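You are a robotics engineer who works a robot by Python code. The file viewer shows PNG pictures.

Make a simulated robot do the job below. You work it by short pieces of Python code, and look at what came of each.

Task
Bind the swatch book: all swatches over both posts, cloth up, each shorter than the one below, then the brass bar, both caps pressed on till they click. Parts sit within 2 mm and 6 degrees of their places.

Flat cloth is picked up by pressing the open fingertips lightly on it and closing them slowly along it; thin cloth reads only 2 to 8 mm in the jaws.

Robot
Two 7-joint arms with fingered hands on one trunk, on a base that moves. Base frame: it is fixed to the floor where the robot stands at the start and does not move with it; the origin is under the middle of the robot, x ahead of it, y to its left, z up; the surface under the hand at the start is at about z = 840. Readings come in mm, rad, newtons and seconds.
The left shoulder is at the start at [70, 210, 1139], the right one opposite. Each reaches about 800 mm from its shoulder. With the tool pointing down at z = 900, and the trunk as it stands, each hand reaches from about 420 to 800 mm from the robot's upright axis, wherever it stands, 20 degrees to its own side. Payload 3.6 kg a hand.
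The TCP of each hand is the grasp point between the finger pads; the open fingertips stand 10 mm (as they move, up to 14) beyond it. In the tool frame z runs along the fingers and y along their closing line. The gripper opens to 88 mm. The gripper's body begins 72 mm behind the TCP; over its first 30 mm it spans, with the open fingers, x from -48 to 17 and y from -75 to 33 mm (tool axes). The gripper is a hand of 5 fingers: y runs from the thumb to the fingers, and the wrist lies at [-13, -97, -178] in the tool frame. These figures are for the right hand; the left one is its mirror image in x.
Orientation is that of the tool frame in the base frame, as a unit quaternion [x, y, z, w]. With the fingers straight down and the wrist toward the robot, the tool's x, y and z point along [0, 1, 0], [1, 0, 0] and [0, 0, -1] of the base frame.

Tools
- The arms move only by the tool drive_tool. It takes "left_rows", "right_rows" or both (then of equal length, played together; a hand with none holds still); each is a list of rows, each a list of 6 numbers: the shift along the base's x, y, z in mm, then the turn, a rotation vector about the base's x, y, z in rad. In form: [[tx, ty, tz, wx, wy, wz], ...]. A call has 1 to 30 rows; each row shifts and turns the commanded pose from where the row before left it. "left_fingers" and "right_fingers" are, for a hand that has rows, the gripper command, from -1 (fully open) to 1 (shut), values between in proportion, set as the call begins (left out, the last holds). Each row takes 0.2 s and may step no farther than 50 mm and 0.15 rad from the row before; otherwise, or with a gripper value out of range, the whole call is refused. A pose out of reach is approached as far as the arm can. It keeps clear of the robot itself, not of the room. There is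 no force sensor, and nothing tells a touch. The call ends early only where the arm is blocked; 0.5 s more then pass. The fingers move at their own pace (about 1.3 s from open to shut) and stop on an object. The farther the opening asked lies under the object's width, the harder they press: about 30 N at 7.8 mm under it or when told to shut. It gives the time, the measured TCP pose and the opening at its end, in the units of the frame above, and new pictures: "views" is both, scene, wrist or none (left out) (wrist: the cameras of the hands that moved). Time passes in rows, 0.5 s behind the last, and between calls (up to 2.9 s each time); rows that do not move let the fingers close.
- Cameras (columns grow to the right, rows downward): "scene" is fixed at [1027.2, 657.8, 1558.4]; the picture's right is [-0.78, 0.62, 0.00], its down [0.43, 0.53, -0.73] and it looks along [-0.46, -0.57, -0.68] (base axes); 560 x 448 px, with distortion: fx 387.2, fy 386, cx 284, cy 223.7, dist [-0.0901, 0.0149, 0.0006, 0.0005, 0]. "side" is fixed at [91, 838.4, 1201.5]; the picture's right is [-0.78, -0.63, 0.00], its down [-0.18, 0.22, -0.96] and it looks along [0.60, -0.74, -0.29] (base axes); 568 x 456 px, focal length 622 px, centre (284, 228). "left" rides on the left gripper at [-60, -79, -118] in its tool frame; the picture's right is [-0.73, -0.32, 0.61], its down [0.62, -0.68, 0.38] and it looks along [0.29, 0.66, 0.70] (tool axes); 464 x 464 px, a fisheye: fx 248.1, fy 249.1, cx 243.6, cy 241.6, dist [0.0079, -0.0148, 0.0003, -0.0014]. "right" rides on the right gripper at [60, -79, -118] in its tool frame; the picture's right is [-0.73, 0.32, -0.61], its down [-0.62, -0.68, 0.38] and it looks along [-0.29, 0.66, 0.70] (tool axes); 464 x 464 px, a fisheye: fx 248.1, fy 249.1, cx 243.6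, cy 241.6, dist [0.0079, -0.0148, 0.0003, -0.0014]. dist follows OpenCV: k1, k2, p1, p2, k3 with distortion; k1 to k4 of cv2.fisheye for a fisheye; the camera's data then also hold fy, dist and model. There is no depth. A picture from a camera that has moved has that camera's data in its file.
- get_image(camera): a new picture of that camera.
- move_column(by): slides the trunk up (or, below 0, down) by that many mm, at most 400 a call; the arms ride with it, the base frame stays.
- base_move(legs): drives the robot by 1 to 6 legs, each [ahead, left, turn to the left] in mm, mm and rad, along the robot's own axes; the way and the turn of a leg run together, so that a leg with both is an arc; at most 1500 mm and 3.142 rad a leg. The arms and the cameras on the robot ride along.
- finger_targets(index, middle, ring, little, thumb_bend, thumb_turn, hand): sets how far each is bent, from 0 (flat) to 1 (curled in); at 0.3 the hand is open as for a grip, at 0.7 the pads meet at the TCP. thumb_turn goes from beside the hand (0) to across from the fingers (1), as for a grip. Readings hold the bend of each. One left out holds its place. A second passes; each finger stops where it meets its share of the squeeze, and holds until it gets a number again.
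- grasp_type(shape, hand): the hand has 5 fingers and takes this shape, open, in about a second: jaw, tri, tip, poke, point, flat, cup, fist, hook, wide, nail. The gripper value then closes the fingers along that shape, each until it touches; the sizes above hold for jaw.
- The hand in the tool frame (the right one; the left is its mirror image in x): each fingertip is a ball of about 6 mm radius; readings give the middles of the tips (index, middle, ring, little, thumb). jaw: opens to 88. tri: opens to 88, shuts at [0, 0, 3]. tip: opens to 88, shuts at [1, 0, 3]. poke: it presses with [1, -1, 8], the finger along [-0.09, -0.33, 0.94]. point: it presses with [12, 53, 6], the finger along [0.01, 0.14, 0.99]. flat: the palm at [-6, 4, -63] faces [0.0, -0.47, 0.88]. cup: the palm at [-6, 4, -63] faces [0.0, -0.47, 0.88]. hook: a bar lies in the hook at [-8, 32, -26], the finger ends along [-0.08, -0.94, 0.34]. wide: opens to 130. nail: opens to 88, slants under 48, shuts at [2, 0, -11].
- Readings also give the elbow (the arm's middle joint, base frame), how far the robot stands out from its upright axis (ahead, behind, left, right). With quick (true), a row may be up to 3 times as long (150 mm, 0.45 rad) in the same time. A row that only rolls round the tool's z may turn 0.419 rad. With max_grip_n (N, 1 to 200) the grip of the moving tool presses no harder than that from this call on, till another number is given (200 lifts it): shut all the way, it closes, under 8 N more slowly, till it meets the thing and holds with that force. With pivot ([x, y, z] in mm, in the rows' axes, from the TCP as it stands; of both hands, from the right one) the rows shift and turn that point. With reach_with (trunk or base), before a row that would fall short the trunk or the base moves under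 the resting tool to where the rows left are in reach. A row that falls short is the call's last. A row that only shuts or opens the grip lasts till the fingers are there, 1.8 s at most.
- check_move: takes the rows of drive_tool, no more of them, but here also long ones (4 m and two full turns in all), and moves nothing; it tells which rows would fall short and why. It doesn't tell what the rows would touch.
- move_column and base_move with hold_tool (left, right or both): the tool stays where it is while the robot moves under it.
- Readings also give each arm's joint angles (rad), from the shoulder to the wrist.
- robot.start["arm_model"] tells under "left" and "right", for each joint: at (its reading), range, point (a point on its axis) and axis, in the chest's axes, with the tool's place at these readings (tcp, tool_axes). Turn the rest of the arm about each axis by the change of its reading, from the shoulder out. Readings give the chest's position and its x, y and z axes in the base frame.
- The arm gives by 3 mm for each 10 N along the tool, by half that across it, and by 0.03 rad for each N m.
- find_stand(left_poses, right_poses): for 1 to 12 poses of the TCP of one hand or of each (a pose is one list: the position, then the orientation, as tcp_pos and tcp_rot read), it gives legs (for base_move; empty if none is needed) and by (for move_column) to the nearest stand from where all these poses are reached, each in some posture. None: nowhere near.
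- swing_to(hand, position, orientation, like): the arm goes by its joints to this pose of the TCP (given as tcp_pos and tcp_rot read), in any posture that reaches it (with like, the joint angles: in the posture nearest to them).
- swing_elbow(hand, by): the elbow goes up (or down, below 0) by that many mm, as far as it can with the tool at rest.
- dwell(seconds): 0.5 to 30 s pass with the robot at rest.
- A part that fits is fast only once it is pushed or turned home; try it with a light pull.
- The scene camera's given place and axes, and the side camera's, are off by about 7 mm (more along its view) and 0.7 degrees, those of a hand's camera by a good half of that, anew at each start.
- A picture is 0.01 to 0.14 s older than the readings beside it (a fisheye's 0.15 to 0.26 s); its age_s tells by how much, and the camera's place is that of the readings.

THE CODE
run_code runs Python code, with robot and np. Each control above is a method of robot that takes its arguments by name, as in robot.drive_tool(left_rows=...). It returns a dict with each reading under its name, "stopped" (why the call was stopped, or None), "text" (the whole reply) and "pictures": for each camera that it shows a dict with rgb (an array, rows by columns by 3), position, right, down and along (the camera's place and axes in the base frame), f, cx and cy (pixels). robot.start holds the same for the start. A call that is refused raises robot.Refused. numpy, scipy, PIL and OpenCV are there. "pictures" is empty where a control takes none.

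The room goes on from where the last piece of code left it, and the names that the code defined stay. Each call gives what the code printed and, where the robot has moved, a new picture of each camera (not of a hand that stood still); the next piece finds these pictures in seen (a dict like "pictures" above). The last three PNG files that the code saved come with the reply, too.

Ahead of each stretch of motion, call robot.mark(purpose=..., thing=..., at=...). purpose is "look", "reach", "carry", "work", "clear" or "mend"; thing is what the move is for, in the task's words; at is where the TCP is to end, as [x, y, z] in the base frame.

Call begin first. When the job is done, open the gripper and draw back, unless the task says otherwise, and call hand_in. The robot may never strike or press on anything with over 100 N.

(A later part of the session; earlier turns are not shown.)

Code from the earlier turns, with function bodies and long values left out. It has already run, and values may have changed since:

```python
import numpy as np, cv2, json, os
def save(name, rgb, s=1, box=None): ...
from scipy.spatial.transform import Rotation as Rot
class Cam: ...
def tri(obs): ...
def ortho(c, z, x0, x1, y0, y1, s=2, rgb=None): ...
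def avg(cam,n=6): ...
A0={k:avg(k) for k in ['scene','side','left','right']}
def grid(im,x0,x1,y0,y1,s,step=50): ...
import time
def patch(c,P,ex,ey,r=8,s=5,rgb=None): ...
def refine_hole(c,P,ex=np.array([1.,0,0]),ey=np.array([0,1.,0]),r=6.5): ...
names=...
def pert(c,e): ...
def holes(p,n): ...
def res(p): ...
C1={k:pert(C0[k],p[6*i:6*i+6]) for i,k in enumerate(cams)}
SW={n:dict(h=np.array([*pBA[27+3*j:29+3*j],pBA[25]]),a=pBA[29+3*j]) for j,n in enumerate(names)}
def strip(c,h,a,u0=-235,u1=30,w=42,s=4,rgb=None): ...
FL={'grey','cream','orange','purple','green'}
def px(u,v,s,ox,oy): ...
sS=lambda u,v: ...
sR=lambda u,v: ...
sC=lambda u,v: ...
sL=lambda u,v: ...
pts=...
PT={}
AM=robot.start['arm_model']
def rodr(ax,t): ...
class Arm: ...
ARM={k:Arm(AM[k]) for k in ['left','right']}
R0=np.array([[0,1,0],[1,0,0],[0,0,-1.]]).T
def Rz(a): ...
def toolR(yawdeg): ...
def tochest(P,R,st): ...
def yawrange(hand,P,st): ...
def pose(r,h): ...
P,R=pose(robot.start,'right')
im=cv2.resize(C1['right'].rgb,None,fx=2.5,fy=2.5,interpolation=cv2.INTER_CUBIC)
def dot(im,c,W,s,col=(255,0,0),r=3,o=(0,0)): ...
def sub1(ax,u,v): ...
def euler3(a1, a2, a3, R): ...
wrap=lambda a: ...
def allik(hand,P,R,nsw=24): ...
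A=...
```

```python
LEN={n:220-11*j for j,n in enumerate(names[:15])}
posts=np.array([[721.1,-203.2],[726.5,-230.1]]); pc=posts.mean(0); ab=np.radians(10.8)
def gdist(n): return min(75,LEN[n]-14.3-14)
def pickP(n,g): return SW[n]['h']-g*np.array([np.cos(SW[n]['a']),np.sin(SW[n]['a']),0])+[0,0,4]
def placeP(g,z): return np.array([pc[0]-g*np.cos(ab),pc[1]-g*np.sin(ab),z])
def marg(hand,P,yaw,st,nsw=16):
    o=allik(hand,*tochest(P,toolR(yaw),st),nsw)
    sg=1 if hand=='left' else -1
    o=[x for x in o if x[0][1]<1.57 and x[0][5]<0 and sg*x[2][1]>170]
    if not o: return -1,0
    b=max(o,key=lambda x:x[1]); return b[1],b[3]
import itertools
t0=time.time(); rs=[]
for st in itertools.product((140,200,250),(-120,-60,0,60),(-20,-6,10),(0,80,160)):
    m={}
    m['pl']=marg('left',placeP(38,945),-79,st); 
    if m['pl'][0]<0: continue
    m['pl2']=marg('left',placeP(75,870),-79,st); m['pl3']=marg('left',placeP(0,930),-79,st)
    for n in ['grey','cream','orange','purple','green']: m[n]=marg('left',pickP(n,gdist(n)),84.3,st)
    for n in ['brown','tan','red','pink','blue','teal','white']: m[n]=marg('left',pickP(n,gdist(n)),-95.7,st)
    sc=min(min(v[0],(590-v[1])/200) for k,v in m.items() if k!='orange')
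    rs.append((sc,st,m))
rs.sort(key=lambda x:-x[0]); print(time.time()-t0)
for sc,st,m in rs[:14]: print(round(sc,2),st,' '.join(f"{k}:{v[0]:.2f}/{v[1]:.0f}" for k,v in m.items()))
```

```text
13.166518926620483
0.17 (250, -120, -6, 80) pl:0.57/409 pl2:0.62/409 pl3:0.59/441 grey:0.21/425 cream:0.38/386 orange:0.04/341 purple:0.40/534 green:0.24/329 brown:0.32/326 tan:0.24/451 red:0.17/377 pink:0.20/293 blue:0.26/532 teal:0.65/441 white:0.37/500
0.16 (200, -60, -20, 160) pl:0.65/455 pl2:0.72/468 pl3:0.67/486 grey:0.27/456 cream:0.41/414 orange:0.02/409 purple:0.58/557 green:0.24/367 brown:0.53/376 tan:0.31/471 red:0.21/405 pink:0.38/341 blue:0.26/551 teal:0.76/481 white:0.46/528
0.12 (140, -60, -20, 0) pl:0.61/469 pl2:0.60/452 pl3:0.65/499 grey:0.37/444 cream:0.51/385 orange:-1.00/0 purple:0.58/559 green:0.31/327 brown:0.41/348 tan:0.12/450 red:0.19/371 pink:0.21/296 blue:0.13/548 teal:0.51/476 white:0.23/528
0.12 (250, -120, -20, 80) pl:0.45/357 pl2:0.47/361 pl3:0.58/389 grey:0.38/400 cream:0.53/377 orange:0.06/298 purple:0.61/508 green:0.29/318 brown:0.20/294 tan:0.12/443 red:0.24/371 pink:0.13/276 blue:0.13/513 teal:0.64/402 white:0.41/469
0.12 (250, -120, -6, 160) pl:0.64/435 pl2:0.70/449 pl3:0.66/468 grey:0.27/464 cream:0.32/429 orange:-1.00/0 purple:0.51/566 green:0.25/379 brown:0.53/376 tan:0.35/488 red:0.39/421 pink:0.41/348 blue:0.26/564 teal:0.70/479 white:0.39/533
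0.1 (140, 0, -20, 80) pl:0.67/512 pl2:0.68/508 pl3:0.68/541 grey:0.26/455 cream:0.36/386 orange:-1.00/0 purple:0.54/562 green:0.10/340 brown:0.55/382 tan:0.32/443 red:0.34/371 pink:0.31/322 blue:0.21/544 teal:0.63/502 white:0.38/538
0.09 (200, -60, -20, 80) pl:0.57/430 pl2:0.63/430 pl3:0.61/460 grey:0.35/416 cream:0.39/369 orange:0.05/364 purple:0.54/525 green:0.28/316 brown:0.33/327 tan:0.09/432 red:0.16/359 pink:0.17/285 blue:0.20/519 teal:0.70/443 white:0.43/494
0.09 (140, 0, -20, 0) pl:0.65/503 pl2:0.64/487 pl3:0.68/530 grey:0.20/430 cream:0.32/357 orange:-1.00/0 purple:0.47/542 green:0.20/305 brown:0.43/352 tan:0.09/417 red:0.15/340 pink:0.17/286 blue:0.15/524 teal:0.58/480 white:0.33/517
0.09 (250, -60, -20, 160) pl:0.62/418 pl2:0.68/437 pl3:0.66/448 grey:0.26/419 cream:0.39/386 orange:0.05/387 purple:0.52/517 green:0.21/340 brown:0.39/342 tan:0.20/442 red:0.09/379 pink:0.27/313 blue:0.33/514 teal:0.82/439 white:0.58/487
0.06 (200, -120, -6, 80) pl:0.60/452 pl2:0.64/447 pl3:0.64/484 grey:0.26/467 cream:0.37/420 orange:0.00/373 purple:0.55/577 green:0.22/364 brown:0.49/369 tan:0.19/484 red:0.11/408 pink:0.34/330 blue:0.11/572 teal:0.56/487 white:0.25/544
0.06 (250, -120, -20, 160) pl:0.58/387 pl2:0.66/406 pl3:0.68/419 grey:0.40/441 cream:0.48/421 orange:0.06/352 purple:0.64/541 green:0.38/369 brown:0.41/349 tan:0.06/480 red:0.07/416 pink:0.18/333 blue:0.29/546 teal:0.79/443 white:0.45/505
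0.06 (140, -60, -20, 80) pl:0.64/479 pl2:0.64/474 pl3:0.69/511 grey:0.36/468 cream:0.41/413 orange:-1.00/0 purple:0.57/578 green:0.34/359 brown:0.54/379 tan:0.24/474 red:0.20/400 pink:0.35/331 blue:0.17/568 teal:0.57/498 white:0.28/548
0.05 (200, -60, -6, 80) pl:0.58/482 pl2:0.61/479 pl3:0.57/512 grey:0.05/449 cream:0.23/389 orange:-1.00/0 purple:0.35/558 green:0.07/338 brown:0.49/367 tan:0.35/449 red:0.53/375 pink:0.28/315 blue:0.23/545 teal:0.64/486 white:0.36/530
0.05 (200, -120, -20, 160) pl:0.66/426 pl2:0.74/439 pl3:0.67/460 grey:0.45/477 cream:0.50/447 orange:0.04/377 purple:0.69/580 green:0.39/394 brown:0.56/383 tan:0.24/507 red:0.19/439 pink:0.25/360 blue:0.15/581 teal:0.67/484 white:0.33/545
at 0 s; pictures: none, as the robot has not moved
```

```python
def show(hand,P,yaw,st,nsw=24):
    o=allik(hand,*tochest(P,toolR(yaw),st),nsw)
    for qq,mg,E,d in o:
        if qq[1]<1.57: print('   ',qq.round(2),round(mg,2),E.round(),round(d))
st=(200,-60,-20,160)
for n,yaw in [('orange',84.3),('green',84.3),('red',-95.7),('blue',-95.7)]:
    print(n); show('left',pickP(n,gdist(n)),yaw,st)
print('place'); show('left',placeP(75,870),-79,st)
print('right orange'); show('right',pickP('orange',50),84.3,st); print('right place'); show('right',placeP(50,900),-79,st)
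print('right orange nat'); show('right',pickP('orange',70),-95.7,st); print('right place'); show('right',placeP(70,900),101,st)
```

```text
orange
    [ 1.48  0.21 -2.4   1.84  1.48 -1.39 -2.78] 0.02 [368. 253. -47.] 409
    [ 1.48  0.21 -2.4   1.84 -1.66  1.39  0.37] 0.02 [368. 253. -47.] 409
green
    [ 1.04 -0.24  2.07  2.02 -0.62 -0.69 -0.3 ] 0.16 [ 322.  162. -166.] 367
    [ 1.04 -0.24  2.07  2.02  2.52  0.69  2.84] 0.16 [ 322.  162. -166.] 367
    [ 0.83 -0.32  1.86  2.02 -0.68 -0.83 -0.04] 0.08 [ 283.  139. -208.] 367
    [ 0.6  -0.36  1.64  2.02 -0.69 -0.97  0.18] 0.04 [ 234.  128. -245.] 367
    [ 0.6  -0.36  1.64  2.02  2.45  0.97 -2.96] 0.04 [ 234.  128. -245.] 367
    [ 0.37 -0.35  1.41  2.02 -0.66 -1.12  0.39] 0.05 [ 180.  131. -275.] 367
    [ 0.37 -0.35  1.41  2.02  2.48  1.12 -2.76] 0.05 [ 180.  131. -275.] 367
    [ 0.15 -0.29  1.19  2.02 -0.6  -1.25  0.58] 0.11 [ 124.  147. -296.] 367
    [ 0.15 -0.29  1.19  2.02  2.54  1.25 -2.56] 0.11 [ 124.  147. -296.] 367
    [-0.05 -0.19  1.    2.02 -0.52 -1.37  0.78] 0.04 [  69.  175. -306.] 367
    [-0.05 -0.19  1.    2.02  2.62  1.37 -2.36] 0.04 [  69.  175. -306.] 367
    [-1.    1.29  0.15  2.02  0.49 -1.41  2.51] 0.0 [ 16. 506. -67.] 367
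    [-1.    1.29  0.15  2.02 -2.65  1.41 -0.63] 0.0 [ 16. 506. -67.] 367
    [ 1.51  0.2   2.53  2.02  0.06 -0.46 -1.55] 0.03 [363. 286. -40.] 367
    [ 1.38  0.03  2.4   2.02 -0.25 -0.49 -1.05] 0.16 [364. 238. -79.] 367
    [ 1.22 -0.12  2.25  2.02 -0.49 -0.57 -0.63] 0.28 [ 350.  196. -122.] 367
    [ 1.22 -0.12  2.25  2.02  2.65  0.57  2.51] 0.21 [ 350.  196. -122.] 367
red
    [-0.81  0.79  0.46  1.86  1.59 -1.26 -1.62] 0.15 [ -64.  437. -161.] 405
    [-0.81  0.79  0.46  1.86 -1.55  1.26  1.52] 0.15 [ -64.  437. -161.] 405
    [-0.95  0.98  0.4   1.86  1.75 -1.05 -1.65] 0.21 [ -49.  471. -117.] 405
    [-0.95  0.98  0.4   1.86 -1.39  1.05  1.49] 0.21 [ -49.  471. -117.] 405
    [-1.11  1.17  0.38  1.86  1.94 -0.84 -1.72] 0.04 [-20. 497. -73.] 405
    [-1.11  1.17  0.38  1.86 -1.2   0.84  1.42] 0.04 [-20. 497. -73.] 405
    [ 1.54  0.44  2.5   1.86 -1.59 -1.27  2.7 ] 0.06 [336. 358. -30.] 405
    [ 1.54  0.44  2.5   1.86  1.56  1.27 -0.44] 0.06 [336. 358. -30.] 405
blue
    [ 0.21  1.05 -0.33  1.01  1.83 -1.36 -1.85] 0.05 [ 128.  471. -152.] 551
    [ 0.21  1.05 -0.33  1.01 -1.32  1.36  1.29] 0.05 [ 128.  471. -152.] 551
    [ 0.34  1.16 -0.68  1.01  2.07 -1.24 -1.9 ] 0.17 [ 136.  484. -124.] 551
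    [ 0.34  1.16 -0.68  1.01 -1.08  1.24  1.24] 0.17 [ 136.  484. -124.] 551
    [ 0.61  1.23 -1.17  1.01  2.32 -1.14 -1.98] 0.28 [150. 491. -97.] 551
    [ 0.61  1.23 -1.17  1.01 -0.82  1.14  1.16] 0.28 [150. 491. -97.] 551
    [ 0.99  1.25 -1.76  1.01  2.6  -1.05 -2.09] 0.26 [169. 492. -73.] 551
    [ 0.99  1.25 -1.76  1.01 -0.54  1.05  1.05] 0.36 [169. 492. -73.] 551
    [ 1.31  1.19 -2.29  1.01 -0.24  1.01  0.91] 0.28 [192. 487. -52.] 551
place
    [ 0.19 -0.23 -0.16  1.55  0.29 -1.36 -0.87] 0.06 [ 153.  134. -286.] 468
    [ 0.19 -0.23 -0.16  1.55 -2.85  1.36  2.27] 0.01 [ 153.  134. -286.] 468
    [ 0.24 -0.06 -0.34  1.55  0.43 -1.29 -0.69] 0.12 [ 167.  182. -290.] 468
    [ 0.24 -0.06 -0.34  1.55 -2.71  1.29  2.45] 0.12 [ 167.  182. -290.] 468
    [ 0.32  0.1  -0.54  1.55  0.56 -1.2  -0.51] 0.21 [ 187.  226. -283.] 468
    [ 0.32  0.1  -0.54  1.55 -2.59  1.2   2.63] 0.21 [ 187.  226. -283.] 468
    [ 0.42  0.24 -0.75  1.55  0.67 -1.1  -0.35] 0.32 [ 211.  265. -266.] 468
    [ 0.42  0.24 -0.75  1.55 -2.47  1.1   2.8 ] 0.21 [ 211.  265. -266.] 468
    [ 0.57  0.36 -0.98  1.55  0.77 -0.97 -0.18] 0.44 [ 240.  296. -240.] 468
    [ 0.57  0.36 -0.98  1.55 -2.37  0.97  2.96] 0.04 [ 240.  296. -240.] 468
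    [ 0.74  0.44 -1.24  1.55  0.85 -0.84 -0.02] 0.58 [ 269.  316. -207.] 468
    [ 0.93  0.47 -1.52  1.55  0.91 -0.69  0.16] 0.72 [ 299.  324. -168.] 468
    [ 0.93  0.47 -1.52  1.55 -2.23  0.69 -2.99] 0.02 [ 299.  324. -168.] 468
    [ 1.13  0.46 -1.8   1.55  0.93 -0.54  0.35] 0.77 [ 325.  321. -127.] 468
    [ 1.13  0.46 -1.8   1.55 -2.21  0.54 -2.79] 0.21 [ 325.  321. -127.] 468
    [ 1.32  0.4  -2.07  1.55  0.88 -0.39  0.61] 0.5 [347. 305. -86.] 468
    [ 1.32  0.4  -2.07  1.55 -2.26  0.39 -2.53] 0.47 [347. 305. -86.] 468
    [ 1.47  0.29 -2.31  1.55  0.66 -0.26  1.03] 0.26 [364. 278. -48.] 468
    [ 1.47  0.29 -2.31  1.55 -2.48  0.26 -2.11] 0.26 [364. 278. -48.] 468
    [ 1.59  0.16 -2.53  1.55  0.05 -0.19  1.84] 0.04 [373. 242. -16.] 468
right orange
    [ 1.52 -0.18 -2.44  1.6   1.31 -0.07  0.18] 0.13 [ 364. -138.  -36.] 459
    [ 1.52 -0.18 -2.44  1.6  -1.83  0.07 -2.96] 0.04 [ 364. -138.  -36.] 459
    [ 1.39 -0.05 -2.27  1.6   1.39 -0.26 -0.08] 0.3 [ 364. -173.  -72.] 459
    [ 1.24  0.06 -2.08  1.6   1.32 -0.45 -0.2 ] 0.46 [ 354. -202. -112.] 459
    [ 1.24  0.06 -2.08  1.6  -1.82  0.44  2.94] 0.06 [ 354. -202. -112.] 459
    [ 1.07  0.13 -1.87  1.6   1.24 -0.63 -0.31] 0.53 [ 334. -222. -154.] 459
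    [ 1.07  0.13 -1.87  1.6  -1.91  0.63  2.83] 0.17 [ 334. -222. -154.] 459
    [ 0.89  0.16 -1.66  1.6   1.14 -0.81 -0.42] 0.56 [ 305. -232. -194.] 459
    [ 0.89  0.16 -1.66  1.6  -2.    0.81  2.72] 0.28 [ 305. -232. -194.] 459
    [ 0.71  0.16 -1.44  1.6   1.03 -0.98 -0.53] 0.44 [ 270. -231. -231.] 459
    [ 0.71  0.16 -1.44  1.6  -2.11  0.98  2.61] 0.39 [ 270. -231. -231.] 459
    [ 0.53  0.12 -1.23  1.6   0.92 -1.14 -0.66] 0.28 [ 231. -219. -260.] 459
    [ 0.53  0.12 -1.23  1.6  -2.23  1.13  2.49] 0.28 [ 231. -219. -260.] 459
    [ 0.36  0.04 -1.03  1.6   0.78 -1.28 -0.79] 0.13 [ 190. -197. -282.] 459
    [ 0.36  0.04 -1.03  1.6  -2.36  1.28  2.35] 0.13 [ 190. -197. -282.] 459
    [ 0.21 -0.07 -0.84  1.6   0.64 -1.4  -0.94] 0.01 [ 151. -167. -293.] 459
    [ 0.21 -0.07 -0.84  1.6  -2.5   1.4   2.2 ] 0.01 [ 151. -167. -293.] 459
right place
    [ 1.54 -0.22 -2.38  1.22  1.43 -1.33  2.59] 0.08 [ 361. -124.  -29.] 523
    [ 1.54 -0.22 -2.38  1.22 -1.71  1.33 -0.55] 0.08 [ 361. -124.  -29.] 523
right orange nat
right place
    [ 1.53  0.12 -2.4   1.09 -0.26  0.84  1.24] 0.17 [ 373. -227.  -34.] 541
    [ 1.42  0.2  -2.16  1.09  2.55 -0.9  -1.74] 0.31 [ 367. -249.  -59.] 541
    [ 1.42  0.2  -2.16  1.09 -0.59  0.9   1.41] 0.41 [ 367. -249.  -59.] 541
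    [ 1.3   0.26 -1.9   1.09  2.26 -1.   -1.61] 0.42 [ 357. -264.  -88.] 541
    [ 1.3   0.26 -1.9   1.09 -0.89  1.    1.53] 0.42 [ 357. -264.  -88.] 541
    [ 1.17  0.29 -1.64  1.09  1.99 -1.11 -1.52] 0.3 [ 345. -270. -119.] 541
    [ 1.17  0.29 -1.64  1.09 -1.15  1.11  1.62] 0.3 [ 345. -270. -119.] 541
    [ 1.03  0.28 -1.38  1.09  1.75 -1.25 -1.48] 0.17 [ 330. -268. -150.] 541
    [ 1.03  0.28 -1.38  1.09 -1.39  1.25  1.66] 0.17 [ 330. -268. -150.] 541
    [ 0.9   0.24 -1.12  1.09  1.53 -1.39 -1.47] 0.03 [ 314. -257. -178.] 541
    [ 0.9   0.24 -1.12  1.09 -1.61  1.39  1.67] 0.03 [ 314. -257. -178.] 541
at 0 s; pictures: none, as the robot has not moved
```

```python
CH0=np.array(robot.start['chest position'])
def virt(P,yaw,st):
    p,_=tochest(P,np.eye(3),st); return p+CH0, yaw-st[2]
def chk(hand,wps,st):
    P,R=pose(robot.start,hand); y0=0; rows=[]
    for W,yaw in wps:
        p,y=virt(W,yaw,st); rows.append([*(p-P),0,0,np.radians(y-y0)]); P=p; y0=y
    return robot.check_move(**{hand+'_rows':[[float(v) for v in r] for r in rows]})
up=np.array([0,0,90.])
st=(200,-60,-20,160)
t0=time.time()
r=chk('left',[(pickP('black',75)+up,-95.7),(pickP('black',75),-95.7),(placeP(75,955),-79),(placeP(75,870),-79),(placeP(75,955),-79),(pickP('grey',75)+up,84.3),(pickP('grey',75),84.3),(placeP(75,955),-79)],st)
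print(r, time.time()-t0)
```

```text
{'stopped': None, 'text': 'left hand would fall short: row 6 (row 6: joint 3, 6 at its end (1 is at the shoulder); short by 29.0 mm and 0.157 rad; another posture of the arm reaches the last pose; with reach_with the robot looks for a place from which the rows are in reach)\nleft fingertips at the last pose, as now bent (base frame): [[501.0, -52.0, 793.0], [514.0, -45.0, 792.0], [526.0, -38.0, 795.0], [536.0, -30.0, 811.0], [454.0, 36.0, 794.0]]', 'left hand would fall short': 'row 6 (row 6: joint 3, 6 at its end (1 is at the shoulder); short by 29.0 mm and 0.157 rad; another posture of the arm reaches the last pose; with reach_with the robot looks for a place from which the rows are in reach)', 'left fingertips at the last pose, as now bent (base frame)': [[501.0, -52.0, 793.0], [514.0, -45.0, 792.0], [526.0, -38.0, 795.0], [536.0, -30.0, 811.0], [454.0, 36.0, 794.0]], 'pictures': {}} 0.5290770530700684
at 0 s; pictures: scene, side
```

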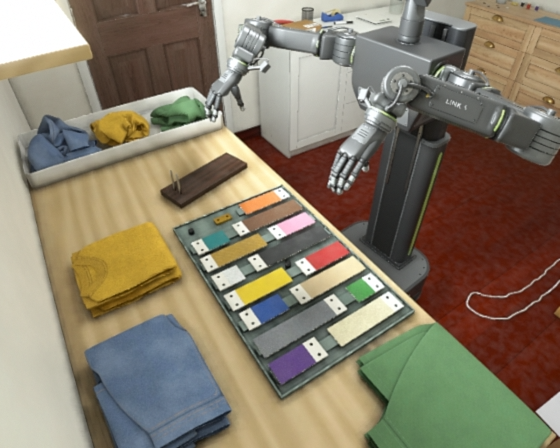

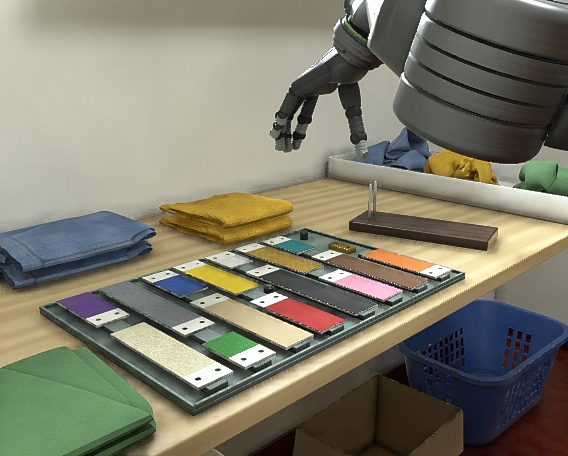

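```python
def marg2(P,yaw,st,nsw=24):
    o=allik('left',*tochest(P,toolR(yaw),st),nsw)
    o=[x for x in o if x[0][1]<1.57 and x[0][5]<0 and x[2][1]>190 and x[0][2]<0.3 and (yaw-st[2]<30 or x[0][6]>0)]
    if not o: return -1,0
    b=max(o,key=lambda x:x[1]); return b[1],b[3]
t0=time.time(); rs=[]
for st in itertools.product((60,120,180,240),(-120,-60,0,60,120),(-30,-15,0,15),(0,60,120,180)):
    m={}
    m['pl']=marg2(placeP(50,905),-79,st); 
    if m['pl'][0]<0 or m['pl'][1]>585: continue
    for n in ['grey','cream','purple','green']: m[n]=marg2(pickP(n,min(50,gdist(n))),84.3,st)
    sc=min(min(v[0],(598-v[1])/100) for k,v in m.items())
    if sc>0:
        for n in ['black','brown','tan','red','pink','blue','teal','white']: m[n]=marg2(pickP(n,gdist(n)),-95.7,st)
        sc=min(min(v[0],(598-v[1])/100) for k,v in m.items())
    rs.append((sc,st,m))
rs.sort(key=lambda x:-x[0]); print(time.time()-t0)
for sc,st,m in rs[:16]: print(round(sc,2),st,' '.join(f"{k}:{v[0]:.2f}/{v[1]:.0f}" for k,v in m.items()))
```

```text
12.120016098022461
0.11 (120, 0, -30, 180) pl:0.87/528 grey:0.25/481 cream:0.12/429 purple:0.44/580 green:0.11/402 black:0.65/466 brown:0.77/429 tan:0.50/498 red:0.23/433 pink:0.56/383 blue:0.24/587 teal:0.60/536 white:0.39/575
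0.11 (180, -60, -15, 180) pl:0.74/505 grey:0.25/474 cream:0.22/429 purple:0.36/573 green:0.11/399 black:0.64/459 brown:0.71/416 tan:0.46/498 red:0.66/433 pink:0.53/376 blue:0.23/583 teal:0.61/522 white:0.41/566
0.1 (240, -60, -15, 180) pl:0.73/463 grey:0.10/429 cream:0.13/395 purple:0.33/525 green:0.10/364 black:0.71/416 brown:0.52/374 tan:0.52/462 red:0.27/399 pink:0.38/340 blue:0.36/538 teal:0.74/472 white:0.57/516
0.08 (240, -120, 0, 120) pl:0.65/456 grey:0.08/446 cream:0.20/407 purple:0.32/552 green:0.09/369 black:0.49/431 brown:0.52/374 tan:0.33/483 red:0.53/411 pink:0.37/338 blue:0.20/567 teal:0.57/486 white:0.37/540
0.05 (240, -120, 0, 180) pl:0.64/482 grey:0.27/478 cream:0.26/442 purple:0.40/579 green:0.14/407 black:0.68/464 brown:0.69/412 tan:0.36/513 red:0.60/446 pink:0.54/379 blue:0.12/593 teal:0.65/515 white:0.35/567
0.03 (120, 60, -30, 180) pl:0.67/562 grey:0.19/472 cream:0.11/409 purple:0.36/567 green:0.03/390 black:0.75/457 brown:0.80/436 tan:0.55/473 red:0.65/411 pink:0.55/381 blue:0.36/568 teal:0.64/543 white:0.49/569
0.03 (240, -60, 0, 180) pl:0.45/512 grey:0.19/462 cream:0.14/414 purple:0.31/560 green:0.03/386 black:0.63/447 brown:0.68/411 tan:0.52/481 red:0.71/417 pink:0.49/367 blue:0.30/567 teal:0.65/516 white:0.47/554
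0.01 (180, 0, -15, 180) pl:0.54/538 grey:0.18/462 cream:0.11/405 purple:0.28/558 green:0.01/383 black:0.72/447 brown:0.73/421 tan:0.61/470 red:0.67/408 pink:0.50/370 blue:0.35/561 teal:0.65/526 white:0.51/557
-0.01 (120, -60, -15, 120) pl:0.72/527 grey:0.21/492 cream:0.15/435 purple:0.33/599 green:0.05/404
-1 (60, -120, -30, 0) pl:0.65/473 grey:-1.00/0 cream:-1.00/0 purple:-1.00/0 green:-1.00/0
-1 (60, -120, -30, 60) pl:0.72/484 grey:0.13/516 cream:-1.00/0 purple:-1.00/0 green:-1.00/0
-1 (60, -120, -30, 120) pl:0.78/502 grey:0.34/538 cream:-1.00/0 purple:-1.00/0 green:-1.00/0
-1 (60, -120, -30, 180) pl:0.82/526 grey:0.53/565 cream:0.65/527 purple:-1.00/0 green:0.43/488
-1 (60, -120, -15, 0) pl:0.59/527 grey:0.11/526 cream:-1.00/0 purple:-1.00/0 green:-1.00/0
-1 (60, -120, -15, 60) pl:0.65/537 grey:0.23/540 cream:0.17/486 purple:-1.00/0 green:0.08/448
-1 (60, -120, -15, 120) pl:0.69/553 grey:0.30/561 cream:0.32/509 purple:-1.00/0 green:0.15/473
at 0 s; pictures: none, as the robot has not moved
```

```python
G={n:(65 if j<4 else 58 if j<12 else 52 if n=='teal' else 45 if n=='green' else 38) for j,n in enumerate(names[:15])}
def cyc(n,st):
    yaw=84.3 if n in FL else -95.7; g=G[n]; j=names.index(n)
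    r=chk('left',[(pickP('black',65)+up,-95.7),(placeP(g,955),-79),(pickP(n,g)+up,yaw),(pickP(n,g),yaw),(pickP(n,g)+up,yaw),(placeP(g,955),-79),(placeP(g,868+3.3*j),-79)],st)
    return r['text'].split('\n')[0][:170]
for st in [(180,-60,-15,180),(200,-80,-12,200)]:
    print(st)
    for n in names[:15]: print('  ',n,cyc(n,st))
print('bin', [C1['side'].atz(np.array(uv),845).round() for uv in [(328,178),(450,200),(565,222)]], tri([(C1['side'],np.array([328,158.])),(C1['scene'],np.array([31,176.]))]))
print('bin scene', [C1['scene'].atz(np.array(uv),845).round() for uv in [(33,188),(130,157),(224,127)]])
print('edge', [C1['scene'].atz(np.array(uv),845).round() for uv in [(226,127),(290,187),(425,318)]])
```

```text
(180, -60, -15, 180)
   black every row is in reach
   grey every row is in reach
   brown every row is in reach
   tan every row is in reach
   cream every row is in reach
   mustard every row is in reach
   yellow every row is in reach
   orange left hand would fall short: row 3, 4, 5, 6 (row 3: joint 6, 7 at its end (1 is at the shoulder); short by 59.0 mm and 0.733 rad; another posture of the arm reaches the la
   red every row is in reach
   pink every row is in reach
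   purple every row is in reach
   blue every row is in reach
   teal every row is in reach
   green left hand would fall short: row 3, 6, 7 (row 3: joint 3, 6 at its end (1 is at the shoulder); short by 143.0 mm and 0.698 rad; another posture of the arm reaches the last
   white every row is in reach
(200, -80, -12, 200)
   black every row is in reach
   grey every row is in reach
   brown every row is in reach
   tan every row is in reach
   cream every row is in reach
   mustard every row is in reach
   yellow every row is in reach
   orange left hand would fall short: row 3, 4, 5, 6 (row 3: joint 6, 7 at its end (1 is at the shoulder); short by 66.0 mm and 0.803 rad; another posture of the arm reaches the la
   red every row is in reach
   pink every row is in reach
   purple every row is in reach
   blue every row is in reach
   teal every row is in reach
   green left hand would fall short: row 3, 6 (row 3: joint 3, 6 at its end (1 is at the shoulder); short by 50.0 mm and 0.262 rad; another posture of the arm reaches the last pos
   white every row is in reach
bin [array([1057., -537.,  845.]), array([ 692., -519.,  845.]), array([ 427., -495.,  845.])] [1053.214 -528.514  900.514]
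bin scene [array([1065., -551.,  845.]), array([ 754., -515.,  845.]), array([ 399., -483.,  845.])]
edge [array([ 394., -478.,  845.]), array([440., -47., 845.]), array([503., 493., 845.])]
at 0 s; pictures: scene, side
```

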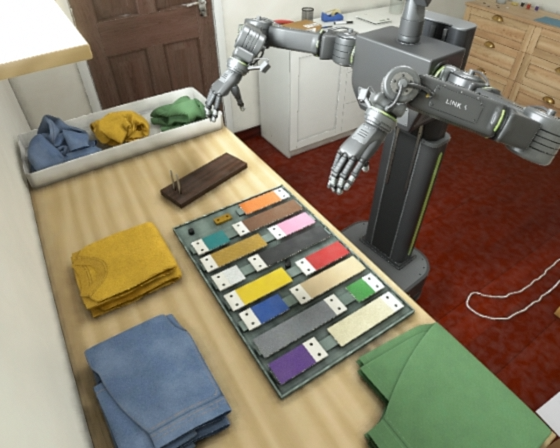

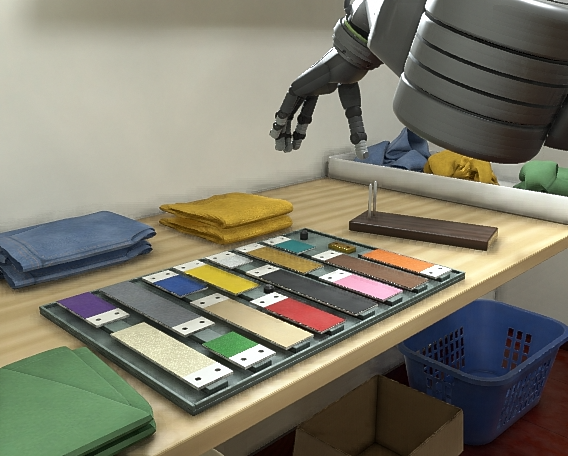

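```python
def cyc2(n,st,via=None):
    yaw=84.3 if n in FL else -95.7; g=G[n]; j=names.index(n); v=[via] if via else []
    r=chk('left',[(pickP('black',65)+up,-95.7),(placeP(g,955),-79)]+v+[(pickP(n,g)+up*.6,yaw),(pickP(n,g),yaw),(pickP(n,g)+up*.6,yaw)]+v+[(placeP(g,955),-79),(placeP(g,868+3.3*j),-79)],st)
    return r['text'].split('\n')[0][:150]
for st in [(180,-60,-15,180),(180,-70,-12,200),(160,-60,-15,200),(170,-80,-10,180)]:
    print(st)
    for n in ['green','cream','purple','blue']: print('  ',n,cyc2(n,st,(np.array([690,230,960.]),30) if n in FL else None))
for st in [(120,-250,-15,180),(100,-300,-15,180),(80,-250,-15,180),(140,-330,-15,180),(60,-200,-15,180)]:
    print(st,'orange',cyc2('orange',st))
st=(180,-60,-15,180)
for W,yaw in [([790,-400,955],20),([760,-400,960],15),([740,-400,970],10)]:
    print(W,chk('right',[(np.array(W),yaw)],st)['text'].split('\n')[0][:150])
for z in (120,200): print('base',[C1['scene'].atz(np.array(uv),z).round() for uv in [(342,232),(428,265),(418,285),(365,222)]])
for z in (200,300): print('box',[C1['side'].atz(np.array(uv),z).round() for uv in [(297,428),(378,375),(461,409),(420,456)]])
```

```text
(180, -60, -15, 180)
   green every row is in reach
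   cream every row is in reach
   purple every row is in reach
   blue every row is in reach
(180, -70, -12, 200)
   green every row is in reach
   cream every row is in reach
   purple every row is in reach
   blue left hand would fall short: row 4 (row 4: joint 6 at its end (1 is at the shoulder); short by 18.0 mm and 0.0 rad; another posture of the arm reaches 
(160, -60, -15, 200)
   green every row is in reach
   cream every row is in reach
   purple left hand would fall short: row 5 (row 5: the arm is stretched; short by 4.0 mm and 0.0 rad; another posture of the arm reaches the last pose; with re
   blue left hand would fall short: row 4 (row 4: joint 5, 6 at its end (1 is at the shoulder); short by 29.0 mm and 0.0 rad; another posture of the arm reach
(170, -80, -10, 180)
   green every row is in reach
   cream every row is in reach
   purple every row is in reach
   blue left hand would fall short: row 4 (row 4: joint 5, 6 at its end (1 is at the shoulder); short by 31.0 mm and 0.0 rad; another posture of the arm reach
(120, -250, -15, 180) orange left hand would fall short: row 3, 4, 5, 6 (row 3: joint 3, 6, 7 at its end (1 is at the shoulder); short by 21.0 mm and 0.262 rad; another posture of
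(100, -300, -15, 180) orange left hand would fall short: row 1 (row 1: joint 5, 6 at its end (1 is at the shoulder); short by 7.0 mm and 0.017 rad; another posture of the arm reac
(80, -250, -15, 180) orange every row is in reach
(140, -330, -15, 180) orange left hand would fall short: row 3, 5, 6 (row 3: joint 3, 6 at its end (1 is at the shoulder); short by 36.0 mm and 0.454 rad; another posture of the a
(60, -200, -15, 180) orange every row is in reach
[790, -400, 955] right hand would fall short: row 1 (row 1: joint 7 at its end (1 is at the shoulder); short by 46.0 mm and 0.087 rad; another posture of the arm reach
[760, -400, 960] every row is in reach
[740, -400, 970] every row is in reach
base [array([-129., -290.,  120.]), array([-296.,  143.,  120.]), array([-156.,  189.,  120.]), array([-283., -267.,  120.])]
base [array([ -64., -237.,  200.]), array([-223.,  172.,  200.]), array([-90., 215., 200.]), array([-210., -215.,  200.])]
box [array([ 989., -320.,  200.]), array([ 964., -701.,  200.]), array([ 683., -687.,  200.]), array([ 675., -423.,  200.])]
box [array([ 900., -205.,  300.]), array([ 878., -548.,  300.]), array([ 625., -536.,  300.]), array([ 617., -298.,  300.])]
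at 0 s; pictures: scene, side
```

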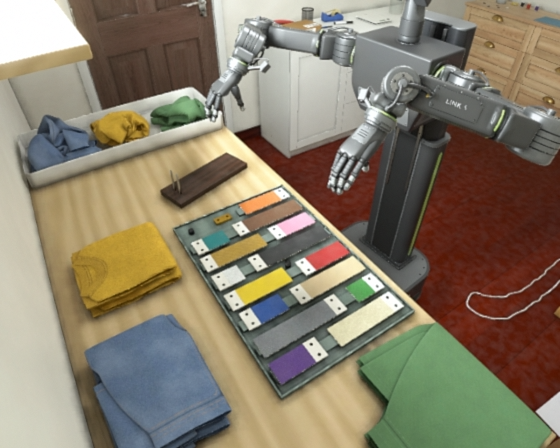

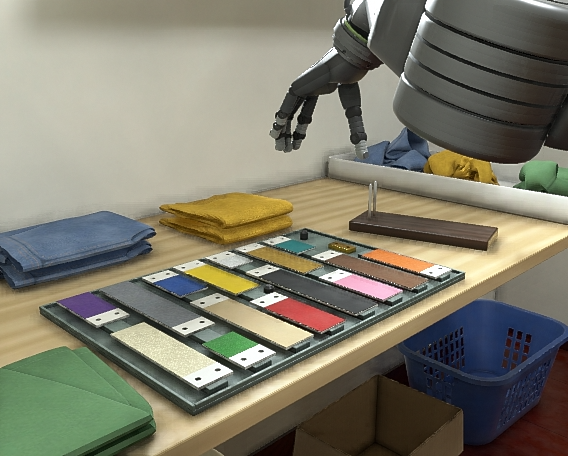

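```python
LOG=[]   # (tag, readings, {cam: picture})
def snap(tag,r,cams=('left','right','scene','side'),n=3):
    d={k:avg(k,n) for k in cams}; LOG.append((tag,{k:v for k,v in r.items() if k not in('pictures','arm_model')},d)); return d
LOG.append(('start',{k:v for k,v in robot.start.items() if k not in('pictures','arm_model')},A0))
def leg(cur,tgt):
    th=np.radians(tgt[2])-cur[2]; d=Rz(-cur[2])[:2,:2]@(np.array(tgt[:2],float)-cur[:2])
    V=np.eye(2) if abs(th)<1e-6 else np.array([[np.sin(th),-(1-np.cos(th))],[1-np.cos(th),np.sin(th)]])/th
    return [float(v) for v in (*np.linalg.solve(V,d),th)]
robot.mark(purpose='reach',thing='the longest (black) swatch',at=[634,151,864])
r=robot.move_column(by=180); print(r['text']); snap('col',r,('left','right'))
r=robot.base_move(legs=[leg(np.zeros(3),(185,-60,-15))]); print(r['text']); snap('base',r)
```

```text
t: 2.9
left_tcp_pos: [516.2, 236.3, 1262.2]
left_tcp_rot: [0.706, 0.708, 0.0, -0.001]
left_gripper_width: 87.7
left_shape: jaw
left_bend: [0.3, 0.3, 0.3, 0.3, 0.3, 0.97]
left_fingertips: [[-4.9, 48.7, 2.8], [9.0, 50.0, 2.7], [23.3, 50.0, -0.7], [35.5, 48.3, -15.8], [0.2, -50.4, 1.3]]
left_joint angles: [1.862, 1.073, -1.515, 2.012, 1.306, -1.414, 0.956]
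left_elbow: [233.0, 466.1, 1369.1]
right_tcp_pos: [528.3, -224.3, 1225.5]
right_tcp_rot: [0.707, 0.707, -0.001, -0.001]
right_gripper_width: 87.4
right_shape: jaw
right_bend: [0.3, 0.3, 0.3, 0.3, 0.3, 0.97]
right_fingertips: [[4.8, 48.6, 2.2], [-8.6, 50.4, 3.8], [-23.4, 50.1, 0.4], [-36.0, 48.1, -15.9], [0.1, -50.2, 0.9]]
right_joint angles: [1.665, 1.037, -1.4, 2.011, -1.955, 1.412, -2.161]
right_elbow: [250.9, -458.4, 1341.2]
trunk travel left (down, up): [-855.0, 85.0]
robot x, y, heading: [-1.0, -2.0, 0.005]
stands out: [593.0, 267.0, 532.0, 528.0]
chest position: [2.0, 0.6, 1318.8]
chest axes: [[1.0, 0.0, -0.0023], [0.0, 1.0, 0.0], [0.0023, 0.0, 1.0]]
t: 5.4
left_tcp_pos: [744.1, 32.6, 1263.6]
left_tcp_rot: [0.794, 0.607, -0.001, -0.001]
left_gripper_width: 87.7
left_shape: jaw
left_bend: [0.3, 0.3, 0.3, 0.3, 0.3, 0.97]
left_fingertips: [[-4.9, 48.7, 2.8], [9.0, 50.0, 2.7], [23.3, 50.0, -0.7], [35.5, 48.3, -15.8], [0.2, -50.4, 1.3]]
left_joint angles: [1.864, 1.073, -1.513, 2.011, 1.307, -1.415, 0.955]
left_elbow: [532.6, 328.6, 1371.1]
right_tcp_pos: [636.5, -414.3, 1226.9]
right_tcp_rot: [0.795, 0.607, 0.0, 0.0]
right_gripper_width: 87.4
right_shape: jaw
right_bend: [0.3, 0.3, 0.3, 0.3, 0.3, 0.97]
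right_fingertips: [[4.8, 48.6, 2.2], [-8.6, 50.4, 3.8], [-23.4, 50.1, 0.4], [-36.0, 48.1, -15.9], [0.1, -50.2, 0.9]]
right_joint angles: [1.667, 1.037, -1.4, 2.011, -1.953, 1.414, -2.161]
right_elbow: [307.0, -569.6, 1341.9]
trunk travel left (down, up): [-855.0, 85.0]
robot x, y, heading: [185.0, -56.9, -0.263]
stands out: [592.0, 267.0, 532.0, 528.0]
chest position: [186.3, -58.5, 1317.9]
chest axes: [[0.9647, -0.2634, -0.0019], [0.2634, 0.9647, -0.0002], [0.0018, -0.0003, 1.0]]
at 5 s; pictures: scene, right, left, side
```

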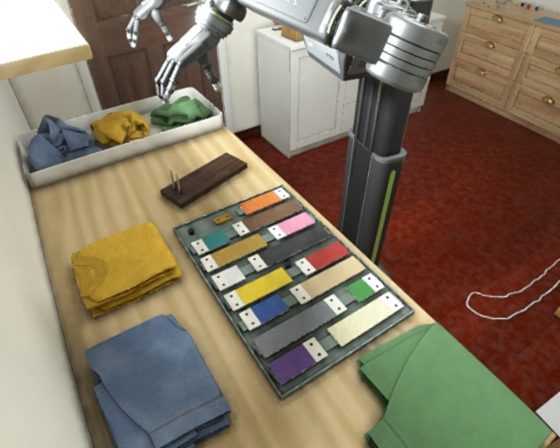

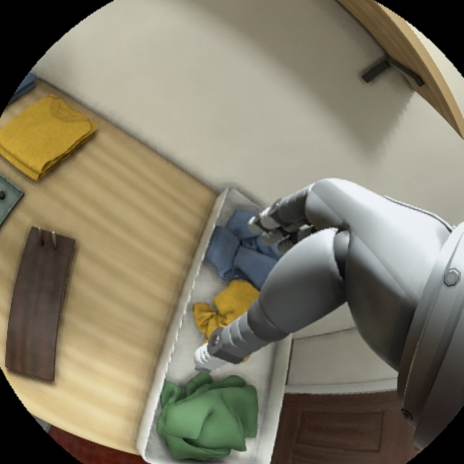

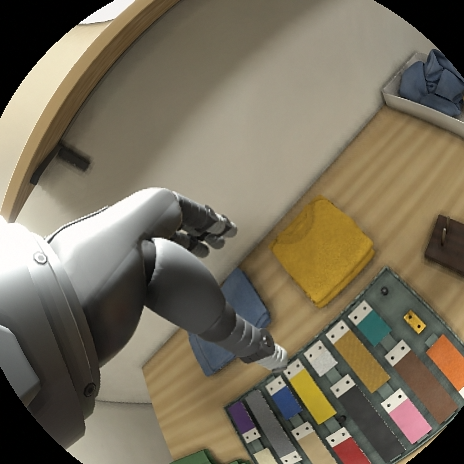

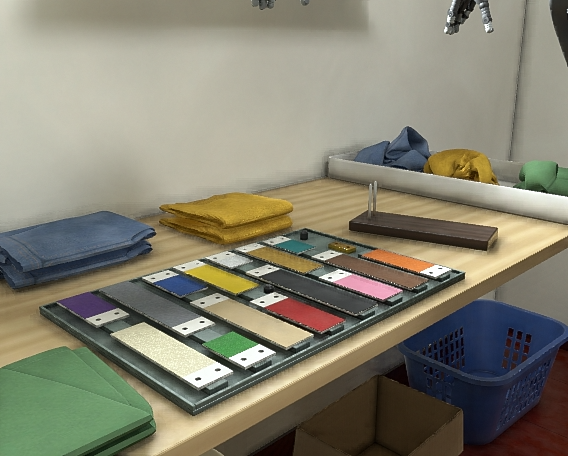

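```python
print(r['left_tcp_rot'], r['left_tcp_pos'])
LAST=r
CMD={h:list(pose(r,h)) for h in('left','right')}
def yawof(R): return np.degrees(np.arctan2(R[1,1],R[0,1]))
def mkpath(P0,Rm0,wps,vmax=42,wmax=0.135,rnd=40,nmin=2,slow_end=True):
    # wps: list of (pos, yaw or rotation matrix); rounded corners, eased ends
    y0=yawof(Rm0); tilt0=Rot.from_matrix(Rm0@toolR(y0).T).as_rotvec()
    K=[np.r_[P0,np.radians(y0),tilt0]]
    for W,o in wps:
        if np.ndim(o)==0: K.append(np.r_[W,np.radians(o),0,0,0])
        else:
            y=yawof(o); K.append(np.r_[W,np.radians(y),Rot.from_matrix(o@toolR(y).T).as_rotvec()])
    K=np.array(K); cost=lambda d:max(np.linalg.norm(d[:3])/vmax,(abs(d[3])+np.linalg.norm(d[4:]))/wmax,1e-6)
    D=[K[0]]
    for i in range(1,len(K)-1):
        a,b,c=K[i-1],K[i],K[i+1]
        f1=min(.5,rnd/max(np.linalg.norm((b-a)[:3]),1e-6)); f2=min(.5,rnd/max(np.linalg.norm((c-b)[:3]),1e-6))
        p,q=b+(a-b)*f1,b+(c-b)*f2
        for t in np.linspace(0,1,12): D.append((1-t)**2*p+2*t*(1-t)*b+t*t*q)
    D.append(K[-1]); D=np.array(D)
    S=np.r_[0,np.cumsum([cost(d) for d in np.diff(D,axis=0)])]; T=S[-1]
    n=max(nmin,int(np.ceil(T)))
    while True:
        i=np.arange(n); w=np.minimum(1,np.minimum((i+.8)/2,(n-i-.4)/2.4 if slow_end else 9))
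        if (w/w.sum()*T).max()<=1.03: break
        n+=1
    s=np.cumsum(w/w.sum()*T); X=np.stack([np.interp(s,S,D[:,k]) for k in range(7)],1)
    return [(x[:3],Rot.from_rotvec(x[4:]).as_matrix()@toolR(np.degrees(x[3]))) for x in X]
def torows(P,R,path):
    rows=[]
    for p,m in path:
        rows.append([float(v) for v in np.r_[p-P,Rot.from_matrix(m@R.T).as_rotvec()]]); P,R=p,m
    return rows
def fcmd(w): return float(np.clip(1-2*w/88,-1,1))
def report(r,h='left'):
    P,R=pose(r,h); print(f"t={r['t']} {h} pos",P,'cmd',np.round(CMD[h][0],2),'yaw %.2f/%.2f'%(yawof(R),yawof(CMD[h][1])),'zaxis',R[:2,2].round(4),'w',r[h+'_gripper_width'],'stopped',r['stopped'])
def go(wps=None,right=None,w=None,hold=0,check=True,path=None,**kw):
    global LAST
    pk={k:kw.pop(k) for k in ('vmax','wmax','rnd','nmin','slow_end') if k in kw}
    paths={}
    if path is not None: paths['left']=path
    elif wps is not None: paths['left']=mkpath(*CMD['left'],wps,**pk) if len(wps) else []
    if right is not None: paths['right']=mkpath(*CMD['right'],right,**pk)
    rows={h:torows(*CMD[h],paths[h]) for h in paths}
    n=max(len(v) for v in rows.values())+hold
    for h in rows: rows[h]+=[[0.]*6]*(n-len(rows[h]))
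    assert n<=30,n
    args={h+'_rows':rows[h] for h in rows}
    if check:
        c=robot.check_move(**args)
        if 'short' in c['text'].split('\n')[0] or 'short' in c['text']: print('NOT MOVED:',c['text']); raise RuntimeError('short')
    if w is not None: args['left_fingers']=fcmd(w)
    r=robot.drive_tool(**args,**kw)
    for h in paths:
        if paths[h]: CMD[h]=list(paths[h][-1])
    LAST=r
    for h in paths: report(r,h)
    if r['stopped'] or 'short' in r['text']: print(r['text'])
    return r
G['black']=79
W=pickP('black',79)+[0,0,55]
robot.mark(purpose='reach',thing='the longest (black) swatch',at=[float(v) for v in pickP('black',79)])
r=go([(W+[0,0,60],-95.7),(W,-95.7)],right=[(np.array([755,-402,965.]),15)],w=54)
print(r['left_fingertips'],r['left_joint angles'],r['right_joint angles'])
d=snap('hover_black',r); save('a.png',d['left']['rgb'],2.5); save('b.png',d['right']['rgb'],2.5)
```

```text
[0.794, 0.607, -0.001, -0.001] [744.1, 32.6, 1263.6]
t=9.7 left pos [621.9 150.7 920.3] cmd [620.63 152.66 919.2 ] yaw -95.62/-95.70 zaxis [0.    0.002] w 55.6 stopped None
t=9.7 right pos [ 753.6 -403.8  963.9] cmd [ 755. -402.  965.] yaw 14.95/15.00 zaxis [ 0.    -0.003] w 87.6 stopped None
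[[-4.5, 32.8, 3.9], [8.7, 32.7, 3.5], [23.1, 33.1, 0.3], [36.8, 35.8, -9.9], [0.1, -33.2, 2.2]] [1.218, 1.374, -1.911, 1.805, 2.145, -0.658, -1.484] [1.288, 0.665, -1.684, 1.244, -1.792, 0.585, -2.995]
at 10 s; pictures: scene, right, left, side, a.png, b.png
```

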